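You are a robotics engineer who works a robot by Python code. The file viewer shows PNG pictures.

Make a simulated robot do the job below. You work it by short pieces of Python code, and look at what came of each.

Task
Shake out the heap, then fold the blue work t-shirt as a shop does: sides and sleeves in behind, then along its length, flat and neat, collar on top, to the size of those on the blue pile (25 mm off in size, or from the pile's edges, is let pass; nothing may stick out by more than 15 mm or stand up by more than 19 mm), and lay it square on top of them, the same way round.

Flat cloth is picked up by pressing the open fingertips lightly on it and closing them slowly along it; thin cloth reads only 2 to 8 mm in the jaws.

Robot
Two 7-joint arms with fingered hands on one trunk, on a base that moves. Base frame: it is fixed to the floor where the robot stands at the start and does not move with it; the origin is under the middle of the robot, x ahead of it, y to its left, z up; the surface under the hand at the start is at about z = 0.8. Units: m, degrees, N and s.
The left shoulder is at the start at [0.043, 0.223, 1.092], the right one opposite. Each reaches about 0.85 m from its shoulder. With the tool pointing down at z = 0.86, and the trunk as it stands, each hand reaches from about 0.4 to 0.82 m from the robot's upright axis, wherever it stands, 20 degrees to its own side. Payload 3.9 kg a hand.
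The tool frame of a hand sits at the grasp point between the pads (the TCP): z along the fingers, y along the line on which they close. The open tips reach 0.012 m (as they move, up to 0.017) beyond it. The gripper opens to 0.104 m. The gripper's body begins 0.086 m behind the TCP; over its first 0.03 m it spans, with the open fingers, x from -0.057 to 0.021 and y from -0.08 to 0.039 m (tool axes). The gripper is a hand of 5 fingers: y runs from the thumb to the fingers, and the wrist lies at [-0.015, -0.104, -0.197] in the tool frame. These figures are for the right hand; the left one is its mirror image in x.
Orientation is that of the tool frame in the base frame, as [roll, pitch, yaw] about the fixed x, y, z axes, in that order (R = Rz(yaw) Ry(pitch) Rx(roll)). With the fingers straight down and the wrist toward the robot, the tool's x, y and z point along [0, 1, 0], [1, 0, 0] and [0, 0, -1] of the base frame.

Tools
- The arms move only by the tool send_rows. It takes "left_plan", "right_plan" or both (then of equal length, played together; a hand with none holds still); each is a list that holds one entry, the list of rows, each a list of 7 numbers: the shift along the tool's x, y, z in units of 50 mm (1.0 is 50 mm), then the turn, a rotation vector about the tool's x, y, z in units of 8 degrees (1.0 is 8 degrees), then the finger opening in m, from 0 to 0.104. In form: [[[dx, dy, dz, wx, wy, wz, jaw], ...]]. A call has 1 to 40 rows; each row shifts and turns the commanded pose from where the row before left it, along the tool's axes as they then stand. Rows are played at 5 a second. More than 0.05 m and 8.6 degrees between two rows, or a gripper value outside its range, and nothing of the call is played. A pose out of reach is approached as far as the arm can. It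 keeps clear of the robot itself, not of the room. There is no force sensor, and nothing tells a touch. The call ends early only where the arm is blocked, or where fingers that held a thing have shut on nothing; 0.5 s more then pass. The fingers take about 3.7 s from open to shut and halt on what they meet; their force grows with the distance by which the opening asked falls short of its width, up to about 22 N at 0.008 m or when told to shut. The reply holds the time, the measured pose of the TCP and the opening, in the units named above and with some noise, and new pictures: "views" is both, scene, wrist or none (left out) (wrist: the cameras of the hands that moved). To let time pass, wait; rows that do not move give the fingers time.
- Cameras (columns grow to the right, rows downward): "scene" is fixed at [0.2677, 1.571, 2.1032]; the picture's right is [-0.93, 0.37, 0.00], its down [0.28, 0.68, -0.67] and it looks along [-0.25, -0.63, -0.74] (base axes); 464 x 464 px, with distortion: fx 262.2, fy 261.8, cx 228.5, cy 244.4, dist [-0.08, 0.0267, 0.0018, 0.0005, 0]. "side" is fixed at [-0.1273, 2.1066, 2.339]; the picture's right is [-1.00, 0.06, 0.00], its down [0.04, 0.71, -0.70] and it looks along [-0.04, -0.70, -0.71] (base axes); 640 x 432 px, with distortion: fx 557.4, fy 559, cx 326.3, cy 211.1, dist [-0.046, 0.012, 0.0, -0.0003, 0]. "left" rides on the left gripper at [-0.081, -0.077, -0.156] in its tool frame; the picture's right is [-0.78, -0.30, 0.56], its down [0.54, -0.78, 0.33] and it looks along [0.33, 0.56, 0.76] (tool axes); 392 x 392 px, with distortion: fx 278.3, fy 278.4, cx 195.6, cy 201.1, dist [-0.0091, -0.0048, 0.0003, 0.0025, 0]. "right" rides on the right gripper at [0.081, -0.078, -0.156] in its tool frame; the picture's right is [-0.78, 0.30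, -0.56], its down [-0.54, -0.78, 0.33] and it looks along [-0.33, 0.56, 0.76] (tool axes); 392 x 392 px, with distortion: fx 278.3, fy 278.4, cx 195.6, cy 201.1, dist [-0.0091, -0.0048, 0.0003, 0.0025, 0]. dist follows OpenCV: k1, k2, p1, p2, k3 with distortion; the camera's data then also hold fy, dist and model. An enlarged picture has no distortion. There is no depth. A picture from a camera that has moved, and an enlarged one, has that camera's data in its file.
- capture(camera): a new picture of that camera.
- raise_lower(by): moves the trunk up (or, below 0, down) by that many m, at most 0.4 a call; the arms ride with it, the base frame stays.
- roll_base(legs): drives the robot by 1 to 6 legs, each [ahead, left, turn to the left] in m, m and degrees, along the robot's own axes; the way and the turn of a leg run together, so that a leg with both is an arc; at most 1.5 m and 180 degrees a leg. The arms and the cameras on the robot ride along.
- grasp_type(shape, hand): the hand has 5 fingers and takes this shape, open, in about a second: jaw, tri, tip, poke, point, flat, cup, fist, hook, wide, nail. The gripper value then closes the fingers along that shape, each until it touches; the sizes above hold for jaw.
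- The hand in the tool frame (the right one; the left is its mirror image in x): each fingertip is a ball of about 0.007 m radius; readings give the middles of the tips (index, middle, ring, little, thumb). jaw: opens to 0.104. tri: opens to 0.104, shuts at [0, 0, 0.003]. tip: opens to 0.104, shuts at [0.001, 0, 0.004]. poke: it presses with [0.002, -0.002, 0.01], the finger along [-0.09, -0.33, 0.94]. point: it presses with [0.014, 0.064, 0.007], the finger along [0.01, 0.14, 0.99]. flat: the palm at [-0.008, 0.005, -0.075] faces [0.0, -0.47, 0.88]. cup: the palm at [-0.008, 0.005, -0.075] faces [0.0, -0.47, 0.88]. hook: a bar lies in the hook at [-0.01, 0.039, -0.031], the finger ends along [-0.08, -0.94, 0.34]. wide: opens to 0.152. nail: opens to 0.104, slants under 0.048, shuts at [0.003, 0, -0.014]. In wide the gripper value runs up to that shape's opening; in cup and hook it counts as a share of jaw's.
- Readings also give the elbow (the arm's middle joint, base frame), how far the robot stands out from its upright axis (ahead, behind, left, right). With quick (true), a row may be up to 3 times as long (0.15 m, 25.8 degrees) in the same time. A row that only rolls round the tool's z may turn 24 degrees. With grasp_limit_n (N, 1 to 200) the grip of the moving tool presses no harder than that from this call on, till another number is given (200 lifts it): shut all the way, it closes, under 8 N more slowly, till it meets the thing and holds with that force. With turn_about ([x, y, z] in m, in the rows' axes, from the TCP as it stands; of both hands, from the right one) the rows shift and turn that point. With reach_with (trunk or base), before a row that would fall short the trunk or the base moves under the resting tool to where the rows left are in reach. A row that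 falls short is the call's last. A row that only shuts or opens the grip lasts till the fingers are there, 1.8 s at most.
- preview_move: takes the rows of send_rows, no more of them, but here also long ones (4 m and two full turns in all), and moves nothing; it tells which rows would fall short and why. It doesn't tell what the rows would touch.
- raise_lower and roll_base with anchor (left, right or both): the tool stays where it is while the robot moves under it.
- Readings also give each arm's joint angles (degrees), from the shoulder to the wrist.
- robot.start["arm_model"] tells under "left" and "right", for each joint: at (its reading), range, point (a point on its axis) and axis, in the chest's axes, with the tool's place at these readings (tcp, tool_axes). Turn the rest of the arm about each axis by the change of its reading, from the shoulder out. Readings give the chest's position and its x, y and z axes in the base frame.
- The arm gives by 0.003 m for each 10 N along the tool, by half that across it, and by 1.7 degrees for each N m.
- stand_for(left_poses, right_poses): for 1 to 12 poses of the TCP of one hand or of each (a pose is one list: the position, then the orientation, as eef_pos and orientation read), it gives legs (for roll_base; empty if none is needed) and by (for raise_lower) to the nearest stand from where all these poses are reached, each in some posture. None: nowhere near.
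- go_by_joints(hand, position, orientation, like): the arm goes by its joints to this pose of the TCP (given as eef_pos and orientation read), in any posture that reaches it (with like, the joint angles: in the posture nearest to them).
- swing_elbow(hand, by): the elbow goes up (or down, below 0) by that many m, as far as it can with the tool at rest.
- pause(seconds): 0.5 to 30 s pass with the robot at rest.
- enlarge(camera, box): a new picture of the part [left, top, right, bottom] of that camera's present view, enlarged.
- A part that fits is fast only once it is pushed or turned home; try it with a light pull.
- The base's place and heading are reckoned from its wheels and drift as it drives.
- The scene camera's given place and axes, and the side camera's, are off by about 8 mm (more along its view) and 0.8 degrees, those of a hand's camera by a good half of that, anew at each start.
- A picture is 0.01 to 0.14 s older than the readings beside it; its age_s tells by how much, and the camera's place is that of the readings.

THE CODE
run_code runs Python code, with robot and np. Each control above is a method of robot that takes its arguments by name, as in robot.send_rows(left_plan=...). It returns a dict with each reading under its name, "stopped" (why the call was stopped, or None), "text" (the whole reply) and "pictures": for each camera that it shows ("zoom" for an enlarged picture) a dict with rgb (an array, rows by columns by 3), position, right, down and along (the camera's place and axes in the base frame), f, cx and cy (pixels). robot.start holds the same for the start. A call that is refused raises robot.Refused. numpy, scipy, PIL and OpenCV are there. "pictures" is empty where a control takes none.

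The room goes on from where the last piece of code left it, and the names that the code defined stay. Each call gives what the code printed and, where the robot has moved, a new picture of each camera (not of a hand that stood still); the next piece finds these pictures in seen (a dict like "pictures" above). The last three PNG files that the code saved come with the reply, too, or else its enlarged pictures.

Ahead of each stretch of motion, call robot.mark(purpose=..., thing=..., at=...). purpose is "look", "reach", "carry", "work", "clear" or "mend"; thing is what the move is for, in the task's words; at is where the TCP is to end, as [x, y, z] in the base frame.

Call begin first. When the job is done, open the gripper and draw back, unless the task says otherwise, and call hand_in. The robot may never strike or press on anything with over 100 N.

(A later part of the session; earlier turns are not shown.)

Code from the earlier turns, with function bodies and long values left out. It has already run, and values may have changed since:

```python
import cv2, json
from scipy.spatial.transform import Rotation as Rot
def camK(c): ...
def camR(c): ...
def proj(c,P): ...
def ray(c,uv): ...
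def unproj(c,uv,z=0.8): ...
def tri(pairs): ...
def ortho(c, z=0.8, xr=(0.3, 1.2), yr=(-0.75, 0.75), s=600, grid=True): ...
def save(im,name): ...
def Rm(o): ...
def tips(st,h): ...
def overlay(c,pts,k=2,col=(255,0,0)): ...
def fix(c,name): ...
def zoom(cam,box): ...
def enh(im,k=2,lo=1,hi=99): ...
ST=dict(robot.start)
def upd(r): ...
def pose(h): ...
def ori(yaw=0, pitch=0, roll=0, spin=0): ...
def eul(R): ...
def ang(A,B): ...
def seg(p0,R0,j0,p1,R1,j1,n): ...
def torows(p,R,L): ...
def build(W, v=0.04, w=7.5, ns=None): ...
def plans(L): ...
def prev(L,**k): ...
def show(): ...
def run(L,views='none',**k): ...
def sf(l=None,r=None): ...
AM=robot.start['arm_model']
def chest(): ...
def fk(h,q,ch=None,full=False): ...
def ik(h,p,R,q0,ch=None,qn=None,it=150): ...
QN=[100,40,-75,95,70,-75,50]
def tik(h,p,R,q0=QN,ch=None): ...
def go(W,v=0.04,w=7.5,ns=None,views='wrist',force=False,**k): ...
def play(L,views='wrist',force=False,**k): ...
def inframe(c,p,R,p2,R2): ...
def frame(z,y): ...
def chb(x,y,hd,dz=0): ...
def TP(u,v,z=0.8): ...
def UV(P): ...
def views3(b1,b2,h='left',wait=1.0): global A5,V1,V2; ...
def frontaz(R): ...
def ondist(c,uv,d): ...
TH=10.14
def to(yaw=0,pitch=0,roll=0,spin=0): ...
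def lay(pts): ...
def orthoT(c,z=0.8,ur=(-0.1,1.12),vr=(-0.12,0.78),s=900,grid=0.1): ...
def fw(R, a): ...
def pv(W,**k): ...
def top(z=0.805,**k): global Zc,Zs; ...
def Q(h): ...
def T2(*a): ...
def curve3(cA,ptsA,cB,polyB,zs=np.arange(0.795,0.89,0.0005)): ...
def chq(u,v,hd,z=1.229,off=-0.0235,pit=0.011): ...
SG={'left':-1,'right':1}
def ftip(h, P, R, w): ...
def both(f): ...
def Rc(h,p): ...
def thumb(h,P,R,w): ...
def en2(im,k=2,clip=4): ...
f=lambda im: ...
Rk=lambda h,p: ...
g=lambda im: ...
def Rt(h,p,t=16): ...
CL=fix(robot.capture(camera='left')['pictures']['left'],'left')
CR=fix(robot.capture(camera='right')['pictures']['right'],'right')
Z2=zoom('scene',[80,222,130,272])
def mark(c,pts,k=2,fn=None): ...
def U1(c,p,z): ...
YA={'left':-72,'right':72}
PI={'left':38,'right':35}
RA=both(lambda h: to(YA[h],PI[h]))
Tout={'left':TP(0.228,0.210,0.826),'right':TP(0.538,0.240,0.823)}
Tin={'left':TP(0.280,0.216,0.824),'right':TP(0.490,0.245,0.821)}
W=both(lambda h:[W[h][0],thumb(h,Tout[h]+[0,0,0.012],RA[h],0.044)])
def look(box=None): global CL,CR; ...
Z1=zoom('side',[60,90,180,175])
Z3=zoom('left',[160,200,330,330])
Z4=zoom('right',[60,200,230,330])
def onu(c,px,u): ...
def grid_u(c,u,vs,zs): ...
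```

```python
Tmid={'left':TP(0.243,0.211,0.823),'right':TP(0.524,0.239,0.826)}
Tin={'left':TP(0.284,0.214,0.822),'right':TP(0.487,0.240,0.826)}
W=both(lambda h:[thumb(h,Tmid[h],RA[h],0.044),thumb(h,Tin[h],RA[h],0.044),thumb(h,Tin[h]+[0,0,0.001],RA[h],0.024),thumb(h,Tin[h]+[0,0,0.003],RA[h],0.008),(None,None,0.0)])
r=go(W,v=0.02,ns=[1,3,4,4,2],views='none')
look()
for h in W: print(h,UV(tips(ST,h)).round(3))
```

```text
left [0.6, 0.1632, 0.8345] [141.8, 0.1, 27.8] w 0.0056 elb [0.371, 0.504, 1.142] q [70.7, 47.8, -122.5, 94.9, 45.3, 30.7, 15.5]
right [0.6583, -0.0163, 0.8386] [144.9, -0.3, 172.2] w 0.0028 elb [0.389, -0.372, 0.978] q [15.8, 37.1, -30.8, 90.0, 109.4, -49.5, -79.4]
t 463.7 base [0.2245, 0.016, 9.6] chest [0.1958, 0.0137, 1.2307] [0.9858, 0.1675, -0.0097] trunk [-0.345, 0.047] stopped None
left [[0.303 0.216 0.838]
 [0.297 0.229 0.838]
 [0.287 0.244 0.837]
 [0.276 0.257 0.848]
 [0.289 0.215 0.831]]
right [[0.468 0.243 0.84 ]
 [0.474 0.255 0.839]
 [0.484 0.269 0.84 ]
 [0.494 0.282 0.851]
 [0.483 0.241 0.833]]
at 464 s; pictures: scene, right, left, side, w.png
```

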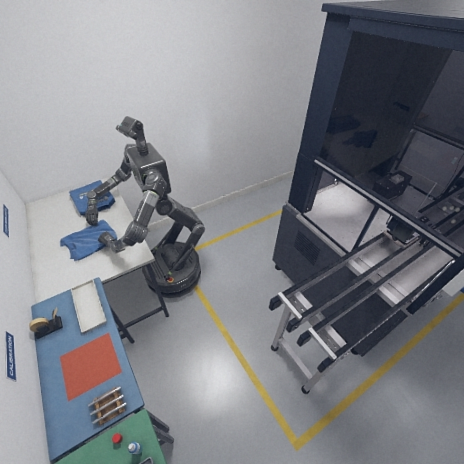

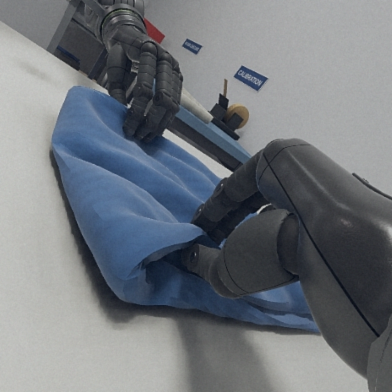

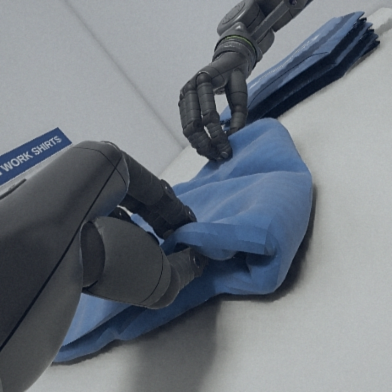

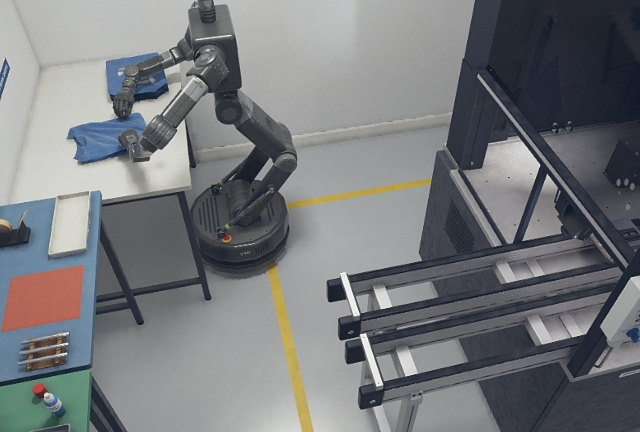

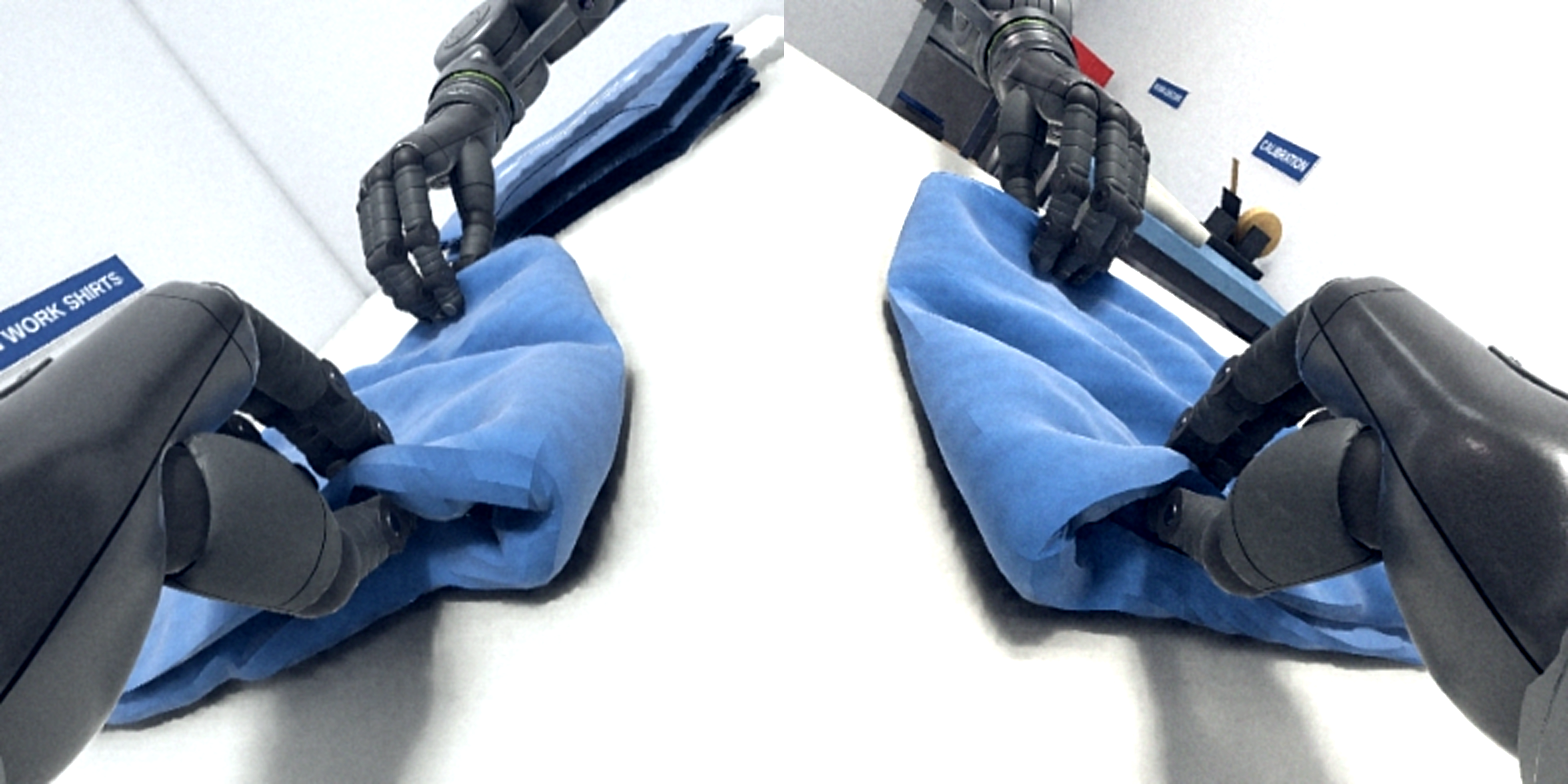

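```python
def dT(du,dv,dz=0): return TP(du,dv,dz)-TP(0,0,0)
D={'left':dT(-0.026,-0.026,0.018),'right':dT(0.016,-0.048,0.018)}
robot.mark(purpose='mend',thing='hem half of the blue work t-shirt',at=list(pose('right')[0]+D['right']))
W=both(lambda h:[(pose(h)[0]+D[h]*[0.3,0.3,0.9],RA[h],0.0),(pose(h)[0]+D[h],RA[h],0.0)])
r=go(W,v=0.02,ns=[2,4],views='none')
look()
def orth(z=0.815,ur=(0.15,0.62),vr=(0.08,0.58),s=1400):
    global Z1,Z2
    Z1=zoom('side',[60,100,170,175]); Z2=zoom('scene',[55,215,130,290])
    save(np.hstack([orthoT(Z1,z,ur=ur,vr=vr,s=s,grid=0.05),orthoT(Z2,z,ur=ur,vr=vr,s=s,grid=0.05)]),'o.png'); save(enh(Z1['rgb']),'s.png')
orth()
```

```text
left [0.5701, 0.1835, 0.8536] [142.1, -0.2, 28.4] w 0.0055 elb [0.339, 0.527, 1.159] q [72.7, 55.1, -123.7, 102.4, 43.3, 29.3, 14.7]
right [0.6133, -0.0399, 0.8572] [145.1, 0.2, 172.2] w 0.0029 elb [0.355, -0.413, 0.996] q [7.5, 44.7, -28.0, 102.0, 110.9, -45.5, -77.7]
t 465.5 base [0.2245, 0.016, 9.6] chest [0.1952, 0.0136, 1.2307] [0.9858, 0.1676, -0.0092] trunk [-0.345, 0.047] stopped None
at 466 s; pictures: scene, right, left, side, w.png, o.png, s.png
```

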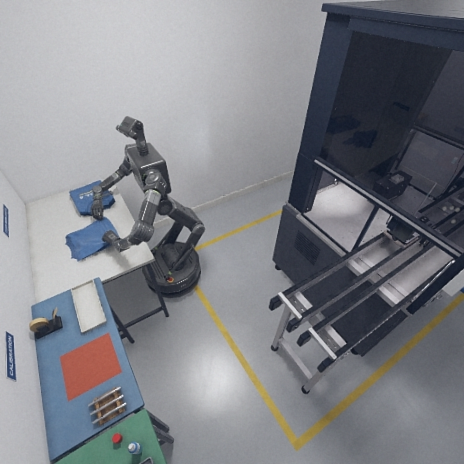

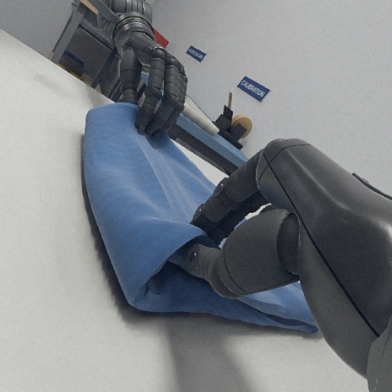

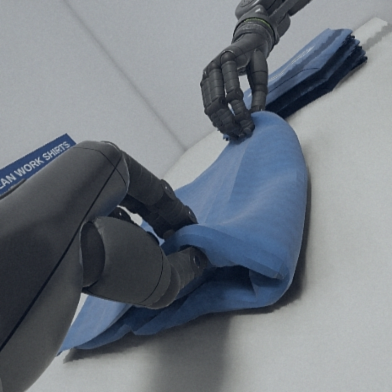

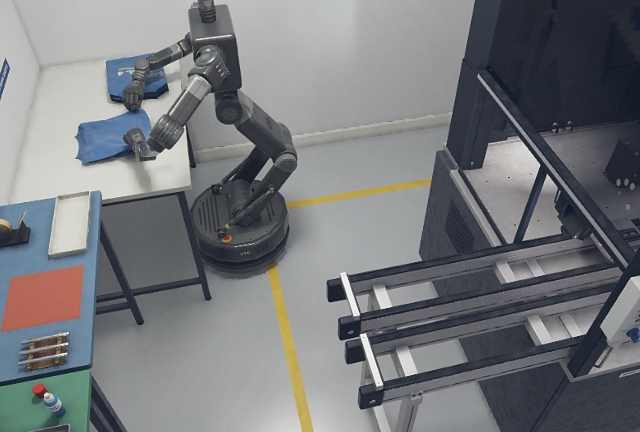

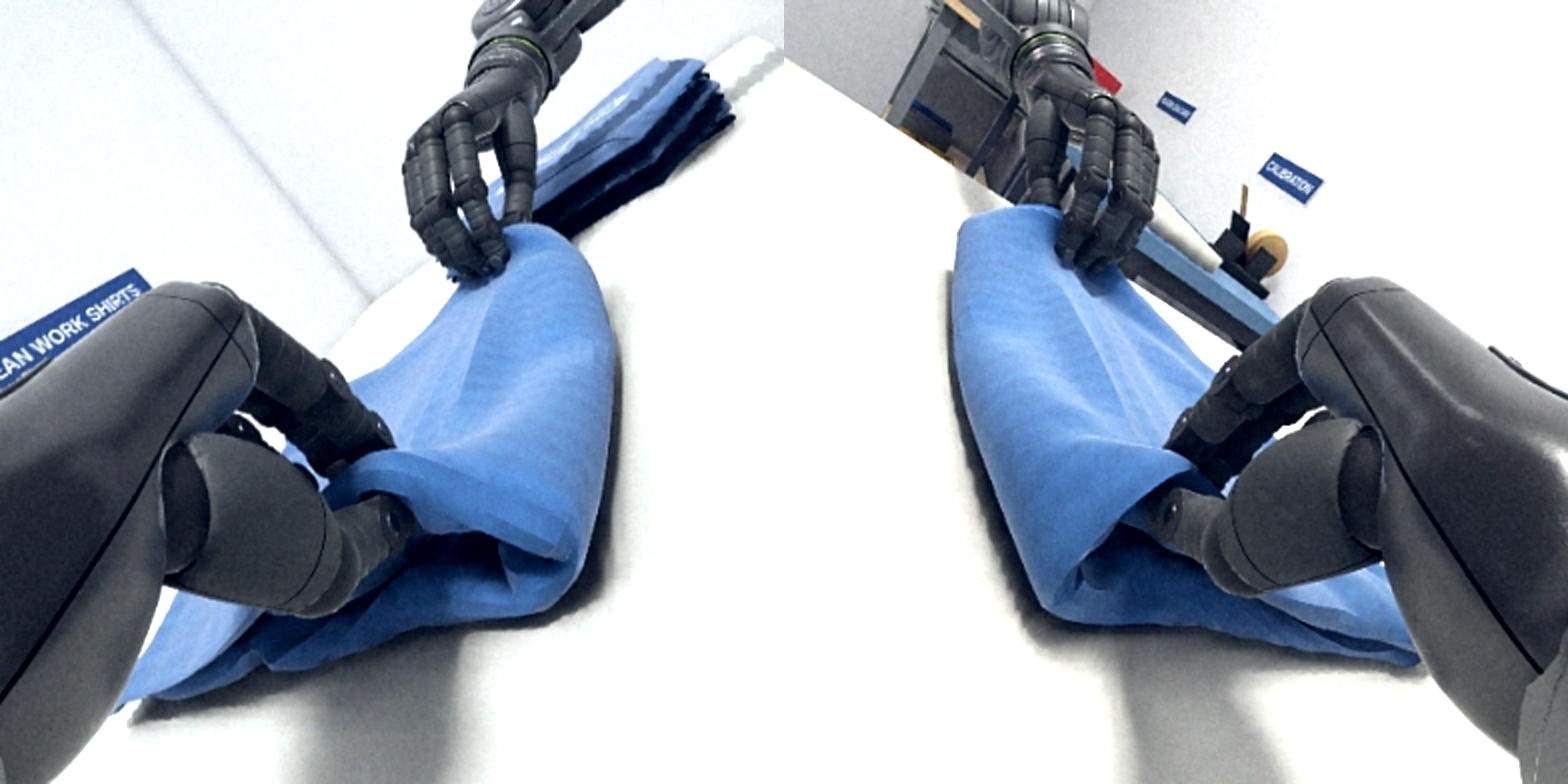

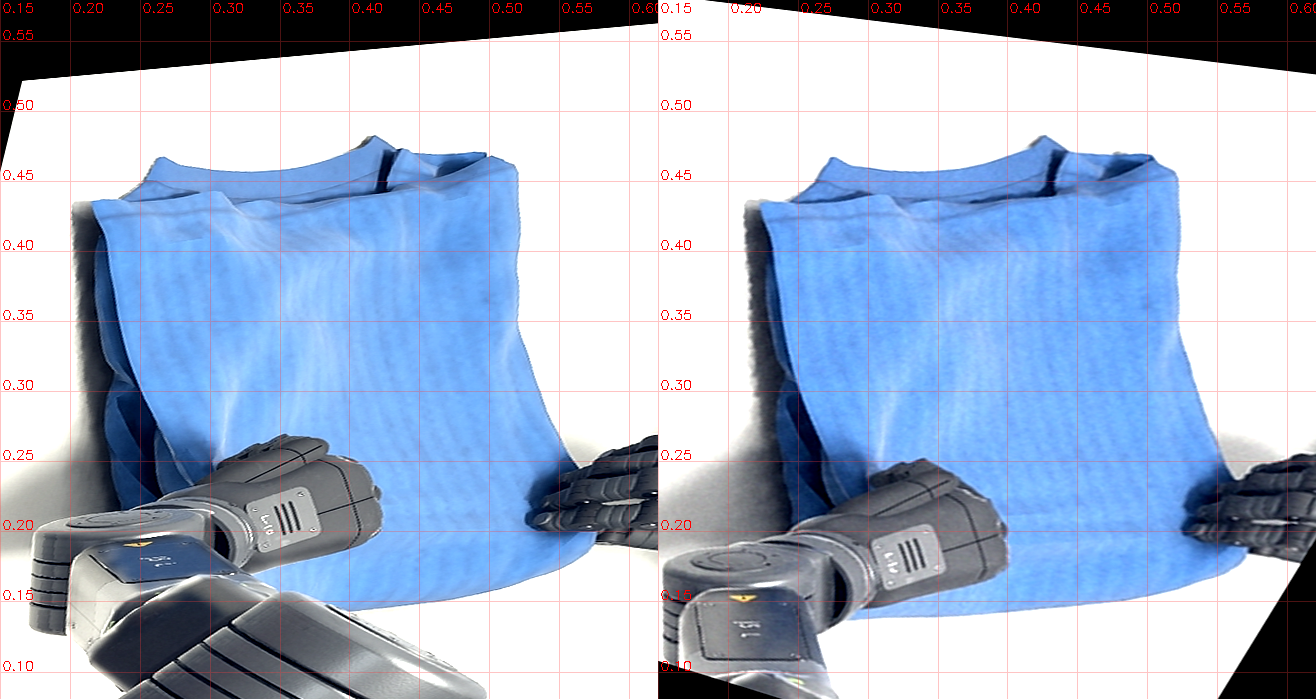

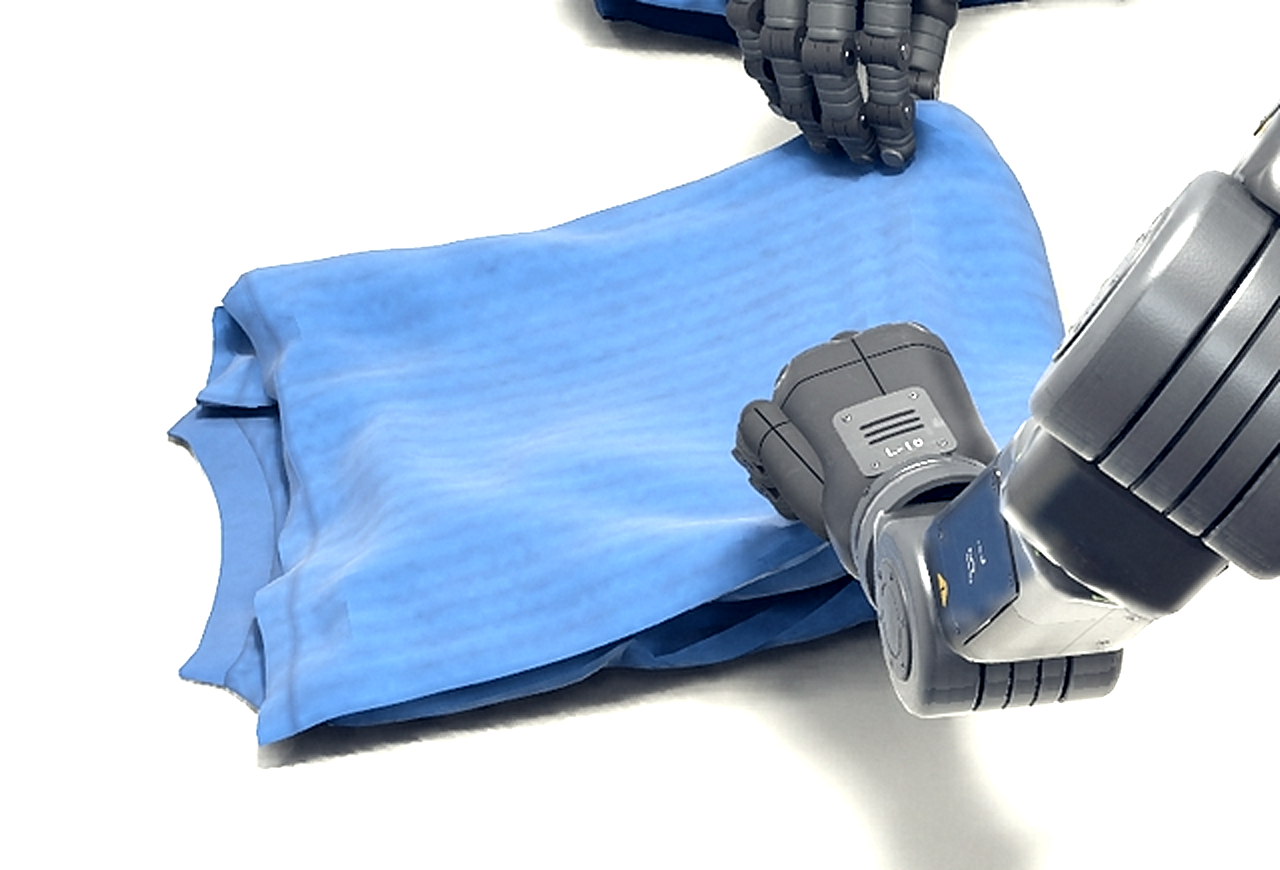

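```python
Z1=zoom('side',[66,112,116,168]); Z2=zoom('scene',[58,228,98,268])
save(enh(Z1['rgb']),'a3.png'); save(enh(Z2['rgb']),'b3.png')
```

```text
at 467 s; pictures: a3.png, b3.png
```

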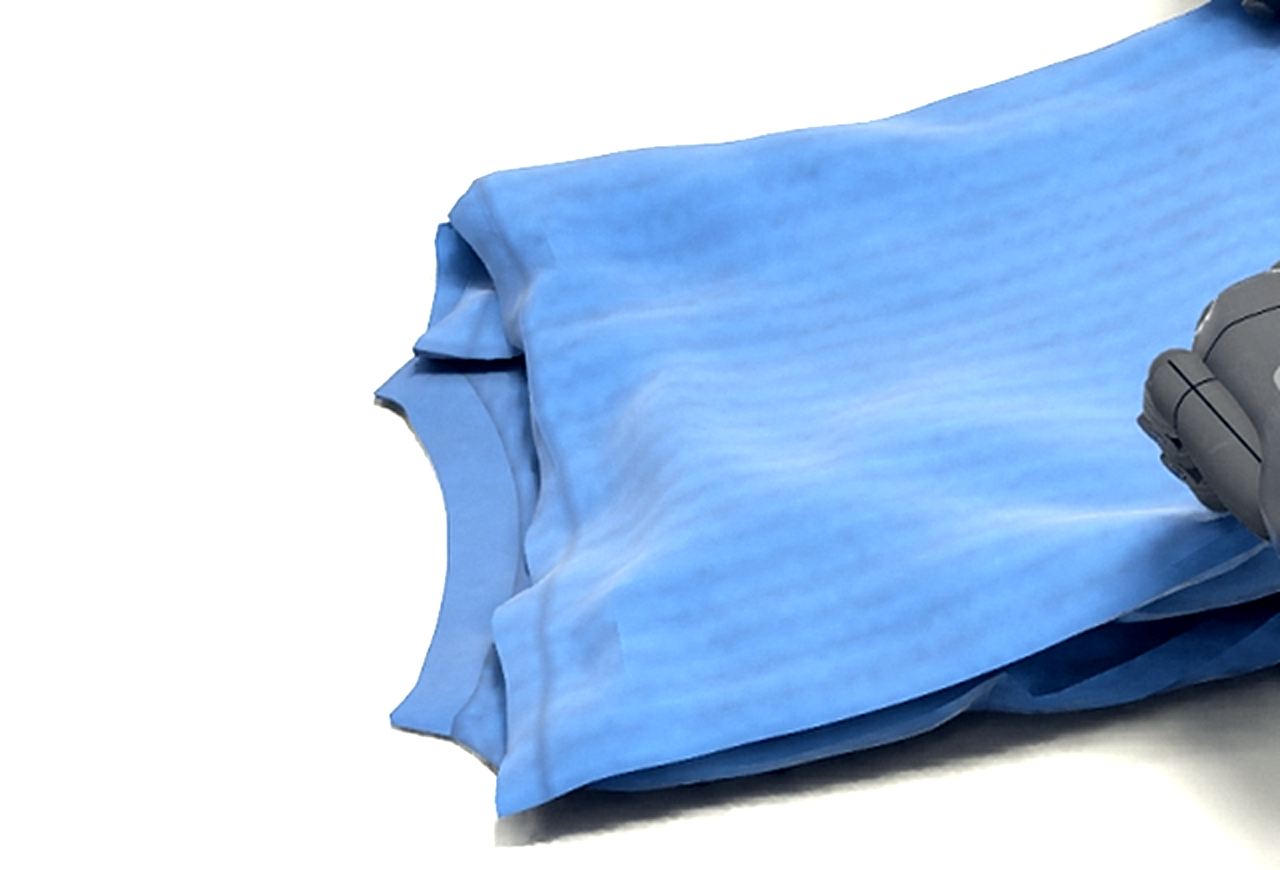

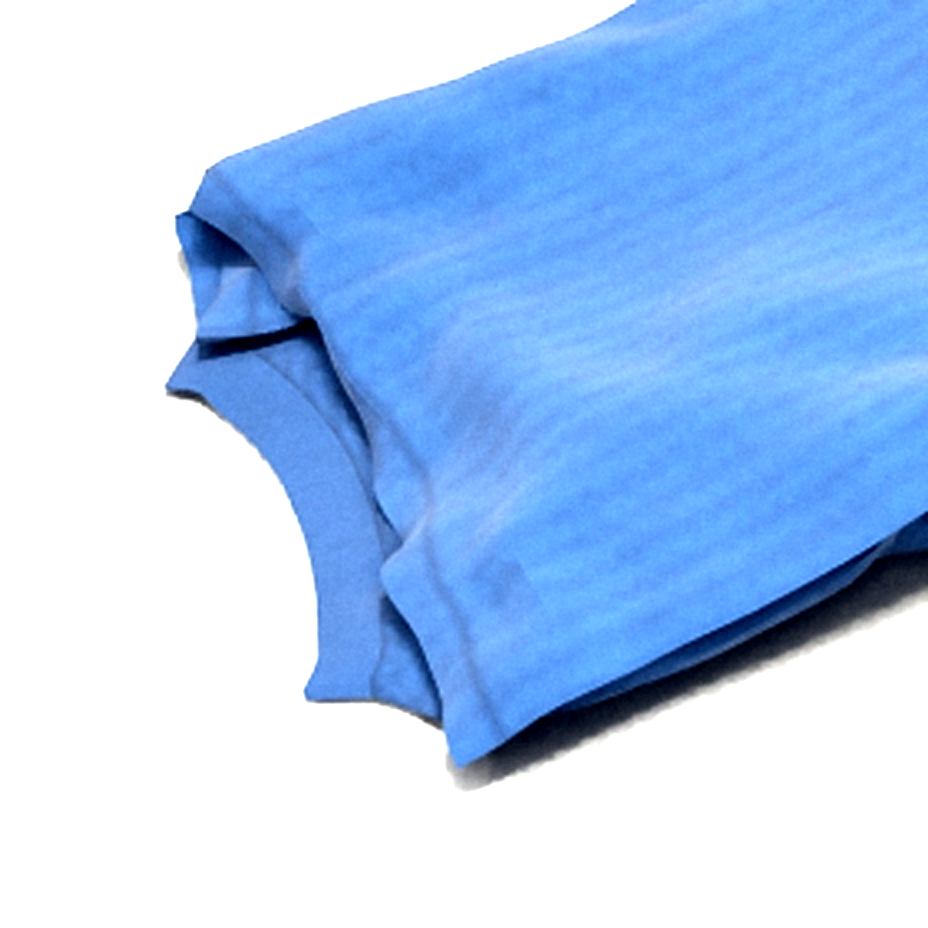

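```python
for n,a,b in [('colL',(392,726),(307,699)),('colR',(376,398),(166,388)),('hemL',(500,817),(462,766)),('hemR top',(480,180),(209,170)),('hemR low',(440,224),(178,215)),('flap end',(416,352),(198,338)),('hem bump',(494,610),(382,567))]:
    print(n,end=' '); T2((Z1,a),(Z2,b))
print(U1(Z1,(392,726),0.803),U1(Z1,(376,398),0.803),U1(Z1,(500,817),0.815),U1(Z1,(620,790),0.808),U1(Z1,(900,740),0.808))
```

```text
colL [0.295 0.474 0.791] [array([ 3.4, -3. ]), array([-2.1,  3.9])]
colR [0.449 0.49  0.792] [array([ 2.8, -2.8]), array([-1.6,  3.5])]
hemL [0.228 0.437 0.806] [array([ 3.5, -3.2]), array([-2.2,  4.1])]
hemR top [0.499 0.454 0.827] [array([ 1.7, -1.8]), array([-0.8,  2.4])]
hemR low [0.5   0.469 0.814] [array([ 2.2, -2.4]), array([-1.1,  3. ])]
flap end [0.45  0.475 0.806] [array([ 2.8, -2.9]), array([-1.6,  3.7])]
hem bump [0.312 0.441 0.813] [array([ 3.6, -3.7]), array([-2.2,  4.6])]
[0.277 0.471 0.803] [0.431 0.487 0.803] [0.214 0.435 0.815] [0.227 0.406 0.808] [0.231 0.332 0.808]
at 467 s; pictures: none, as the robot has not moved
```

```python
D={'left':dT(0.002,-0.007,-0.014),'right':dT(0.001,-0.011,-0.016)}
W={}
for h in D:
    p=pose(h)[0]+D[h]; t=p+RA[h]@np.array([0,-0.010,0.003])
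    W[h]=[(p,RA[h],0.0),thumb(h,t+[0,0,-0.004],RA[h],0.016),thumb(h,t+dT(SG[h]*0.003,0,-0.007),RA[h],0.04),thumb(h,t+dT(SG[h]*0.05,-0.003,-0.006),RA[h],0.05),thumb(h,t+dT(SG[h]*0.06,0.0,0.05),to(YA[h],PI[h]-10),0.05)]
    print(UV(t))
r=go({h:W[h][:1] for h in W},v=0.02,ns=[2],views='none')
robot.mark(purpose='clear',thing='hem half of the blue work t-shirt',at=list(W['right'][-1][0]))
r=go({h:W[h][1:] for h in W},v=0.025,ns=[3,4,3,2],views='none')
look(); orth()
```

```text
[[0.2623084  0.18128023 0.83107935]]
[[0.50062533 0.18033835 0.83300678]]
left [0.5633, 0.1803, 0.8388] [142.1, -0.2, 27.8] w 0.0055 elb [0.34, 0.524, 1.149] q [70.0, 54.2, -123.1, 101.0, 43.2, 30.2, 13.1]
right [0.6026, -0.043, 0.8409] [144.9, -0.2, 171.8] w 0.0029 elb [0.343, -0.412, 0.991] q [4.5, 44.0, -27.2, 101.3, 111.6, -45.1, -80.5]
t 467.5 base [0.2245, 0.016, 9.6] chest [0.195, 0.0136, 1.2307] [0.9858, 0.1676, -0.009] trunk [-0.345, 0.047] stopped None
left [0.5638, 0.221, 0.8995] [152.0, 0.1, 28.5] w 0.0472 elb [0.317, 0.545, 1.222] q [92.3, 61.4, -134.1, 111.8, 26.8, 19.0, 37.4]
right [0.6163, -0.0809, 0.8995] [155.0, 0.3, 172.3] w 0.0491 elb [0.374, -0.453, 1.049] q [13.1, 56.3, -29.6, 110.7, 104.6, -46.6, -60.6]
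t 470.6 base [0.2245, 0.0159, 9.6] chest [0.1954, 0.0133, 1.23] [0.9858, 0.1675, -0.0096] trunk [-0.345, 0.047] stopped None
at 471 s; pictures: scene, right, left, side, w.png, o.png, s.png
```

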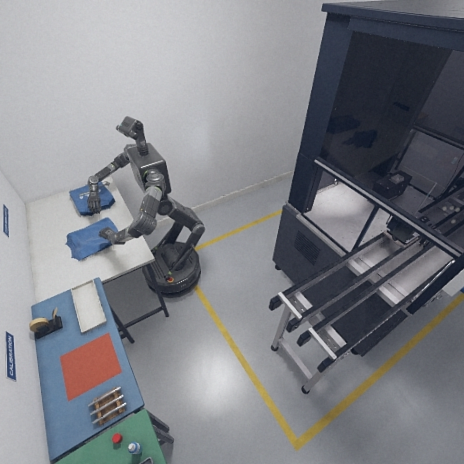

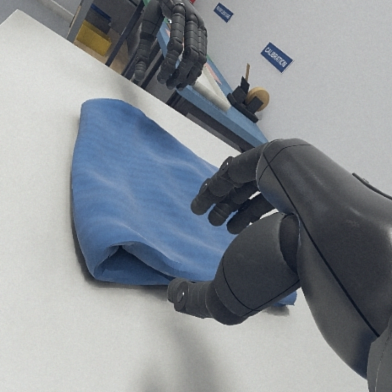

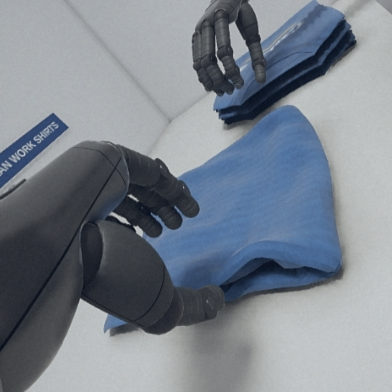

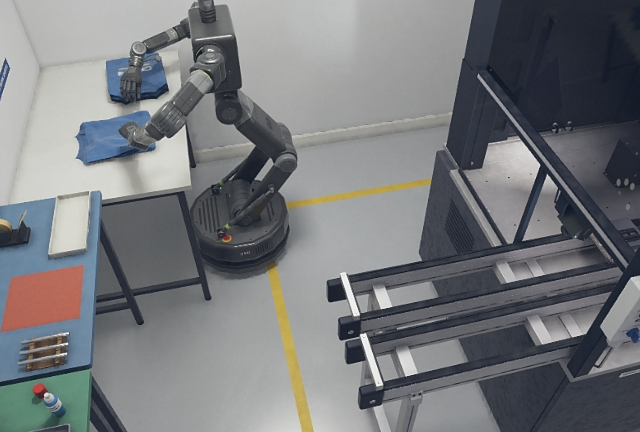

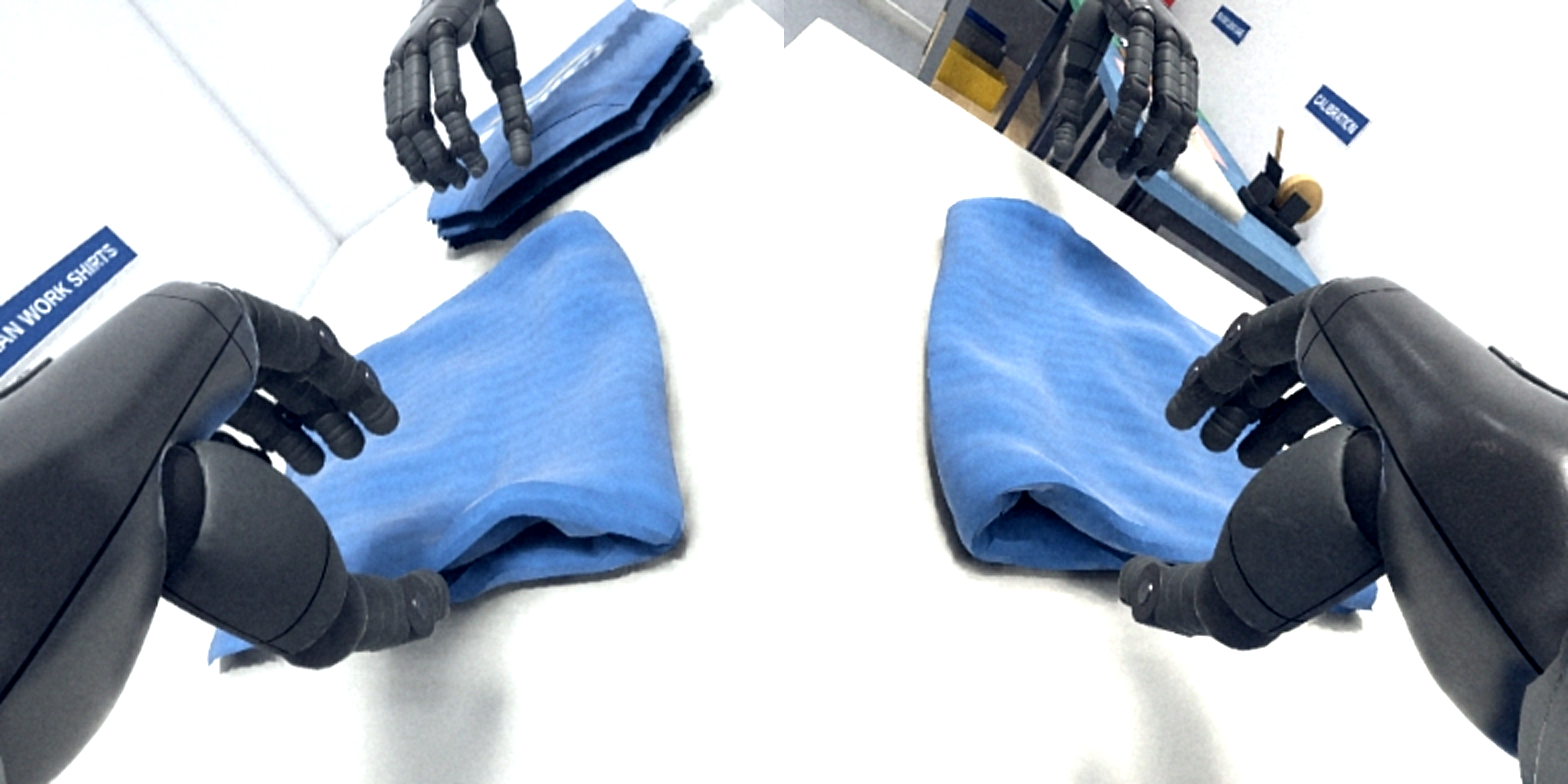

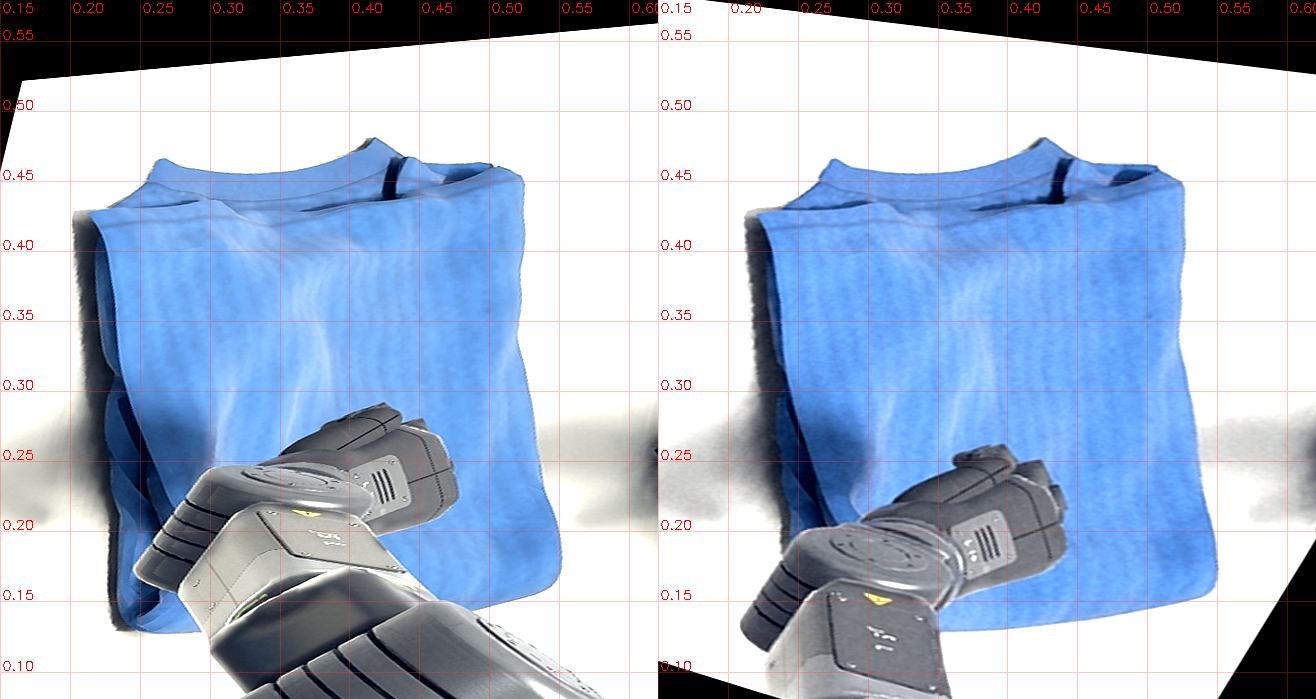

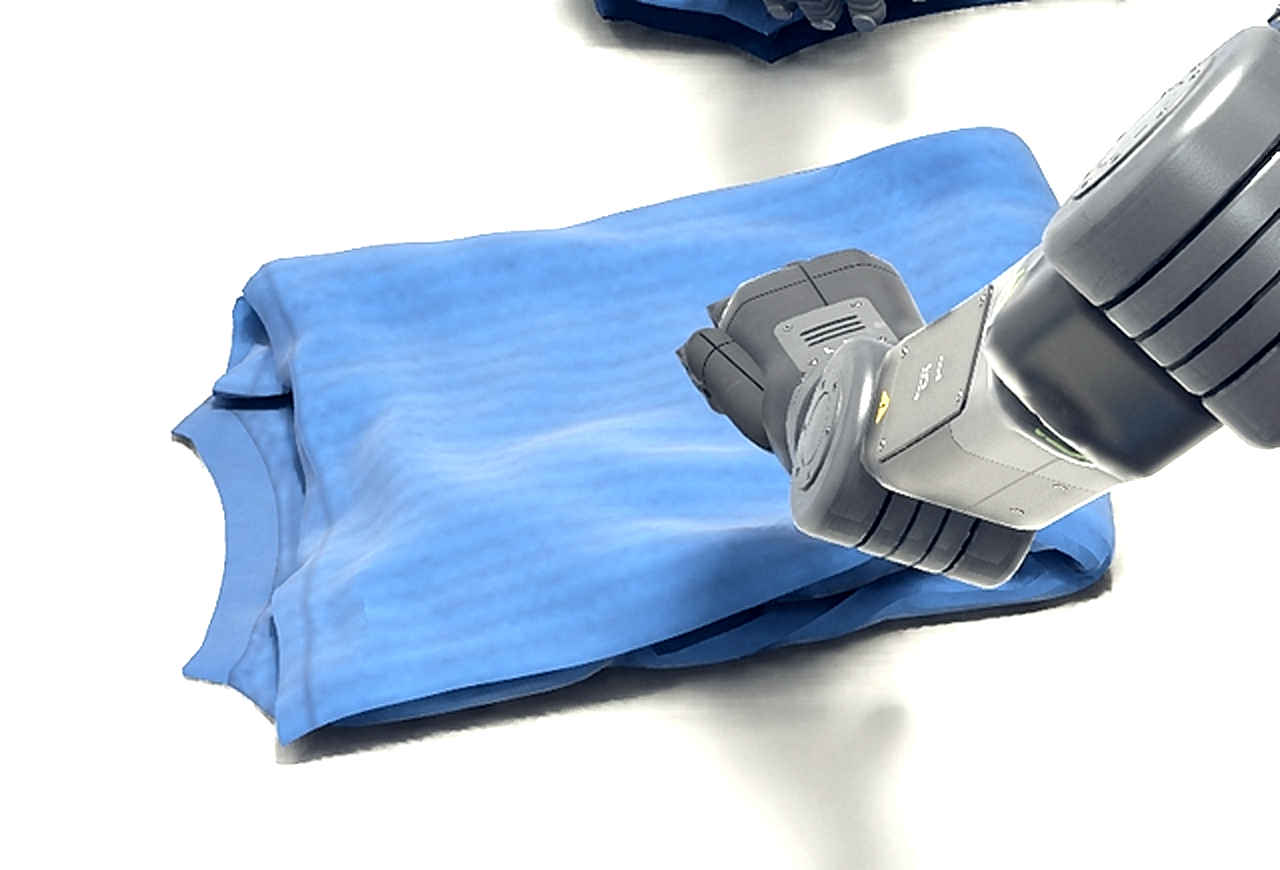

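```python
PK=5.9
PSI={'left':55,'right':62}
RP=both(lambda h: to(PK-SG[h]*PSI[h],-33))
Fin={'left':TP(0.246,0.403,0.8068),'right':TP(0.478,0.428,0.8068)}
for h in RP:
    q=np.array(ST[h+'_joint angles'])
    p1,R1,_=ftip(h,Fin[h],RP[h],0.054); p0,R0=pose(h)
    from scipy.spatial.transform import Slerp
    S=Slerp([0,1],Rot.from_matrix([R0,R1]))
    print(h,'angle',ang(R0,R1))
    for t in np.linspace(0.2,1,5):
        q=tik(h,p0+(p1-p0)*t+[0,0,0.08*np.sin(np.pi*t)],S(t).as_matrix(),q)
    print('wrist',UV(p1+R1@np.array([-0.015*SG[h],-0.104,-0.197])).round(3))
print(robot.stand_for(left_poses=[list(ftip('left',Fin['left'],RP['left'],0.054)[0])+list(Rot.from_matrix(RP['left']).as_euler('xyz',degrees=True))],right_poses=[list(ftip('right',Fin['right'],RP['right'],0.054)[0])+list(Rot.from_matrix(RP['right']).as_euler('xyz',degrees=True))])['text'][:400])
print(AM['left']['point'])
```

```text
left angle 139.37401640295928
left [0.6  0.22 0.93] [  92.   62. -123.  118.   38.   -6.   54.] err 0.0 0.0 elb [0.32 0.54 1.22]
left [0.65 0.22 0.95] [  93.   55. -115.  116.   46.  -30.   76.] err 0.0 0.0 elb [0.35 0.53 1.23]
left [0.69 0.22 0.93] [  94.   43. -113.  105.   59.  -46.   92.] err 0.0 0.0 elb [0.41 0.49 1.24]
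left [0.73 0.22 0.89] [  89.   30. -110.   84.   75.  -58.  100.] err 0.0 0.0 elb [0.46 0.43 1.21]
left [0.77 0.22 0.83] [  78.   13. -105.   47.   89.  -70.   98.] err 0.0 0.0 elb [0.5  0.34 1.16]
wrist [[0.245 0.389 1.051]]
right angle 135.27315055406328
right [ 0.66 -0.06  0.93] [ 21.  49. -28. 115.  73. -52.  -9.] err 0.0 0.0 elb [ 0.4  -0.42  1.03]
right [ 0.7  -0.03  0.95] [ 31.  37. -31. 112.  51. -71.  26.] err 0.0 0.0 elb [ 0.45 -0.36  1.01]
right [ 0.74 -0.01  0.93] [ 40.  26. -35. 100.  39. -87.  48.] err 0.0 0.0 elb [ 0.5  -0.3   1.01]
right [0.78 0.01 0.89] [ 48.  14. -38.  76.  30. -93.  65.] err 0.0 0.0 elb [ 0.53 -0.22  1.02]
right [0.82 0.04 0.83] [ 63.  -3. -38.  26.  28. -84.  75.] err 0.0 0.0 elb [ 0.56 -0.12  1.1 ]
wrist [[0.48  0.414 1.051]]
legs: [[0.15, 0.0, 0.0]]
by: 0.0
[[0.0386, 0.1528, 0.0006], [0.0386, 0.2223, 0.0007], [0.0703, 0.3125, 0.0233], [0.1558, 0.5153, 0.0907], [0.1963, 0.4457, 0.1479], [0.2572, 0.2744, 0.2441], [0.2952, 0.2744, 0.2043]]
at 471 s; pictures: scene, side
```

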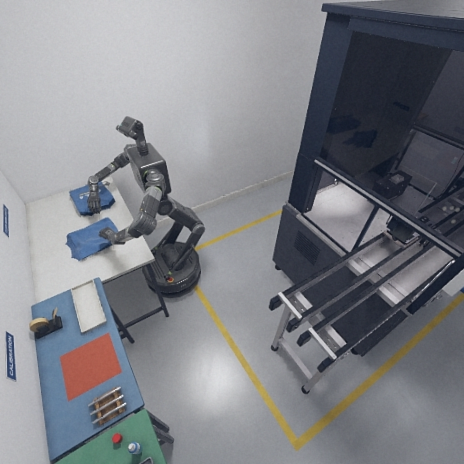

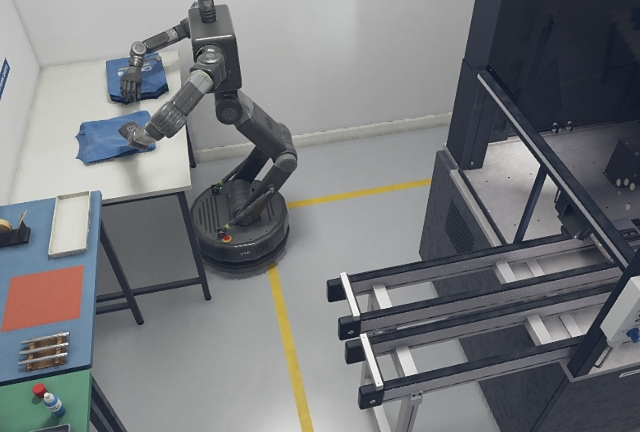

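```python
PA=np.radians(5.4); PC=np.array([0.650,0.1905])
def PP(s,b,z):  # pile frame: s from the collar points toward the foot, b toward the far side
    return TP(PC[0]+s*np.cos(PA)-b*np.sin(PA),PC[1]+s*np.sin(PA)+b*np.cos(PA),z)
def PS(P):
    q=UV(P); d=q[:,:2]-PC; return np.c_[d@[np.cos(PA),np.sin(PA)],d@[-np.sin(PA),np.cos(PA)],q[:,2]]
YP=-90+5.4
def xf(e,stand):
    u,v,hd=stand; b=ST['robot x, y, heading']; Q=Rot.from_euler('z',b[2]-(hd+TH),degrees=True).as_matrix()
    return (Q@(e[0]-TP(u,v,0))+np.array([b[0],b[1],0]),Q@e[1],e[2])
def laypath(h,yin,pit=(35,40,45,50)):
    return [(PP(s,-SG[h]*0.108,z),to(YP+SG[h]*yin[h],p),0.0) for (s,z),p in zip([(0.36,1.17),(0.27,1.10),(0.14,0.98),(0.058,0.875)],pit)]
def prev_rows(W):
    L=build(W,0.2,25,None)
    t=robot.preview_move(**plans(L))['text']; return [l[:260] for l in t.split('\n') if 'fingertips' not in l]
W=both(lambda h:[ftip(h,Fin[h]+dT(SG[h]*0.035,0,0.08),RP[h],0.054),ftip(h,Fin[h]+dT(SG[h]*0.035,0,0.0),RP[h],0.054),ftip(h,Fin[h],RP[h],0.054)])
pv(W)
for stand in [(0.5,-0.165,-55),(0.5,-0.2,-40),(0.55,-0.2,-30),(0.6,-0.2,-30),(0.45,-0.17,-45)]:
    print(stand)
    for h in('left','right'):
        q=np.array(QN,float); out=[]
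        for e in laypath(h,{'left':35,'right':45}):
            q,a,b,el=ik(h,e[0],e[1],q,chq(*stand)); out.append((q.round(0).astype(int).tolist(),round(a,3)))
        print('  ',h,out[0],out[-1])
```

```text
['every row is in reach']
(0.5, -0.165, -55)
   left ([81, 19, -38, 35, 105, -69, -63], np.float64(0.0)) ([5, 39, -3, 76, 129, -71, -97], np.float64(0.0))
   right ([86, 38, -76, 110, 27, -63, 66], np.float64(0.0)) ([42, 11, -113, 109, -53, -97, 98], np.float64(0.0))
(0.5, -0.2, -40)
   left ([88, -1, -42, 16, 110, -68, -74], np.float64(0.049)) ([35, 28, -25, 50, 126, -80, -101], np.float64(0.0))
   right ([86, 52, -77, 117, 26, -69, 71], np.float64(0.0)) ([45, 13, -113, 108, -47, -109, 102], np.float64(0.0))
(0.55, -0.2, -30)
   left ([92, -12, -42, 3, 113, -75, -82], np.float64(0.059)) ([129, -22, -78, 3, 89, -114, -171], np.float64(0.531))
   right ([88, 62, -78, 131, 25, -83, 79], np.float64(0.0)) ([33, 12, -104, 108, -58, -114, 94], np.float64(0.0))
(0.6, -0.2, -30)
   left ([92, -7, -39, 7, 110, -78, -81], np.float64(0.026)) ([125, -22, -77, 3, 92, -114, -171], np.float64(0.514))
   right ([90, 54, -79, 136, 25, -93, 83], np.float64(0.0)) ([26, 5, -101, 102, -64, -113, 89], np.float64(0.0))
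(0.45, -0.17, -45)
   left ([88, -1, -43, 14, 110, -66, -74], np.float64(0.055)) ([29, 30, -24, 60, 127, -71, -99], np.float64(0.0))
   right ([85, 52, -75, 110, 30, -59, 64], np.float64(0.0)) ([39, 23, -106, 113, -54, -96, 99], np.float64(0.0))
at 471 s; pictures: scene, side
```

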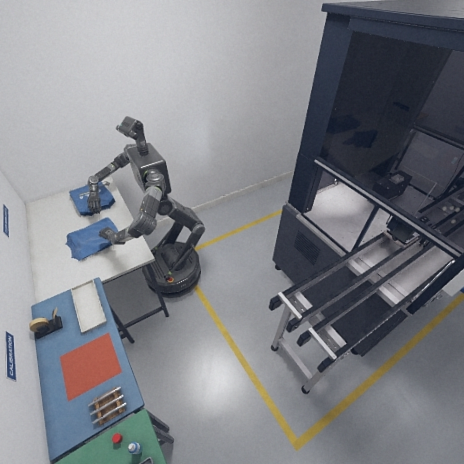

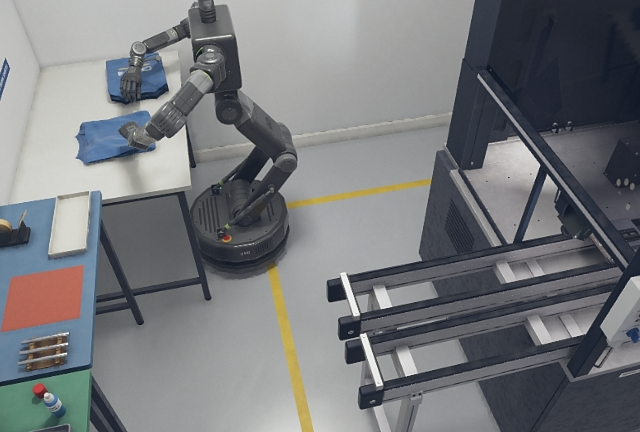

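```python
def hangpose(h,yin=30,p=30): return (TP(0.365+SG[h]*0.108,0.34,1.19),to(SG[h]*yin,p),0.0)
for stand in [(0.5,-0.165,-55),(0.48,-0.165,-62),(0.46,-0.17,-55)]:
  for yin in [{'left':35,'right':45},{'left':30,'right':30}]:
    W=both(lambda h:[ftip(h,Fin[h]+dT(SG[h]*0.035,0,0.08),RP[h],0.054),ftip(h,Fin[h],RP[h],0.0),hangpose(h)]+[xf(e,stand) for e in laypath(h,yin)])
    print(stand,yin,prev_rows(W))
stand=(0.5,-0.165,-55)
for h in('left','right'):
    q=np.array(QN,float)
    for e in laypath(h,{'left':35,'right':45}):
        q,a,b,el=ik(h,e[0],e[1],q,chq(*stand)); print(h,q.round(0),'elbow',UV(el).round(2),'wrist',UV(e[0]+e[1]@np.array([-0.015*SG[h],-0.104,-0.197])).round(2),'cam',UV(e[0]+e[1]@np.array([0.081*SG[h],-0.078,-0.156])).round(2))
```

```text
(0.5, -0.165, -55) {'left': 35, 'right': 45} ['right hand would fall short: row 7 (row 7: the arm is stretched; short by 0.008 m and 0.0 degrees; another posture of the arm reaches the last pose; with reach_with the robot looks for a place from which the rows are in reach)']
(0.5, -0.165, -55) {'left': 30, 'right': 30} ['right hand would fall short: row 7 (row 7: the arm is stretched; short by 0.008 m and 0.0 degrees; another posture of the arm reaches the last pose; with reach_with the robot looks for a place from which the rows are in reach)']
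(0.48, -0.165, -62) {'left': 35, 'right': 45} ['right hand would fall short: row 7 (row 7: the arm is stretched; short by 0.008 m and 0.0 degrees; another posture of the arm reaches the last pose; with reach_with the robot looks for a place from which the rows are in reach)']
(0.48, -0.165, -62) {'left': 30, 'right': 30} ['right hand would fall short: row 7 (row 7: the arm is stretched; short by 0.008 m and 0.0 degrees; another posture of the arm reaches the last pose; with reach_with the robot looks for a place from which the rows are in reach)']
(0.46, -0.17, -55) {'left': 35, 'right': 45} ['left hand would fall short: row 14 (row 14: the arm is stretched; short by 0.014 m and 2.0 degrees; another posture of the arm reaches the last pose; with reach_with the robot looks for a place from which the rows are in reach)', 'right hand would fall short: row 7 (row 7: the arm is stretched; short by 0.008 m and 0.0 degrees; another posture of the arm reaches the last pose; with reach_with the robot looks for a place from which the rows are in reach)']
(0.46, -0.17, -55) {'left': 30, 'right': 30} ['right hand would fall short: row 7 (row 7: the arm is stretched; short by 0.008 m and 0.0 degrees; another posture of the arm reaches the last pose; with reach_with the robot looks for a place from which the rows are in reach)']
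left [ 81.  19. -38.  35. 105. -69. -63.] elbow [[0.59 0.28 1.2 ]] wrist [[0.83 0.44 1.27]] cam [[0.82 0.34 1.25]]
left [ 57.  35. -31.  68. 111. -62. -58.] elbow [[0.48 0.31 1.09]] wrist [[0.74 0.44 1.18]] cam [[0.73 0.33 1.17]]
left [ 22.  44. -13.  85. 121. -61. -75.] elbow [[0.35 0.27 1.01]] wrist [[0.6  0.43 1.05]] cam [[0.59 0.32 1.04]]
left [  5.  39.  -3.  76. 129. -71. -97.] elbow [[0.3  0.22 0.98]] wrist [[0.52 0.42 0.92]] cam [[0.51 0.32 0.92]]
right [ 86.  38. -76. 110.  27. -63.  66.] elbow [[ 0.97 -0.34  1.21]] wrist [[ 0.9  -0.05  1.27]] cam [[0.86 0.05 1.25]]
right [ 74.  34. -81. 125.   4. -76.  79.] elbow [[ 0.96 -0.32  1.15]] wrist [[ 0.81 -0.06  1.18]] cam [[0.76 0.04 1.17]]
right [  55.   21. -100.  126.  -32.  -92.   88.] elbow [[ 0.9  -0.28  1.04]] wrist [[ 0.67 -0.08  1.05]] cam [[0.63 0.02 1.04]]
right [  42.   11. -113.  109.  -53.  -97.   98.] elbow [[ 0.84 -0.26  0.98]] wrist [[ 0.59 -0.09  0.92]] cam [[0.55 0.01 0.92]]
at 471 s; pictures: scene, side
```

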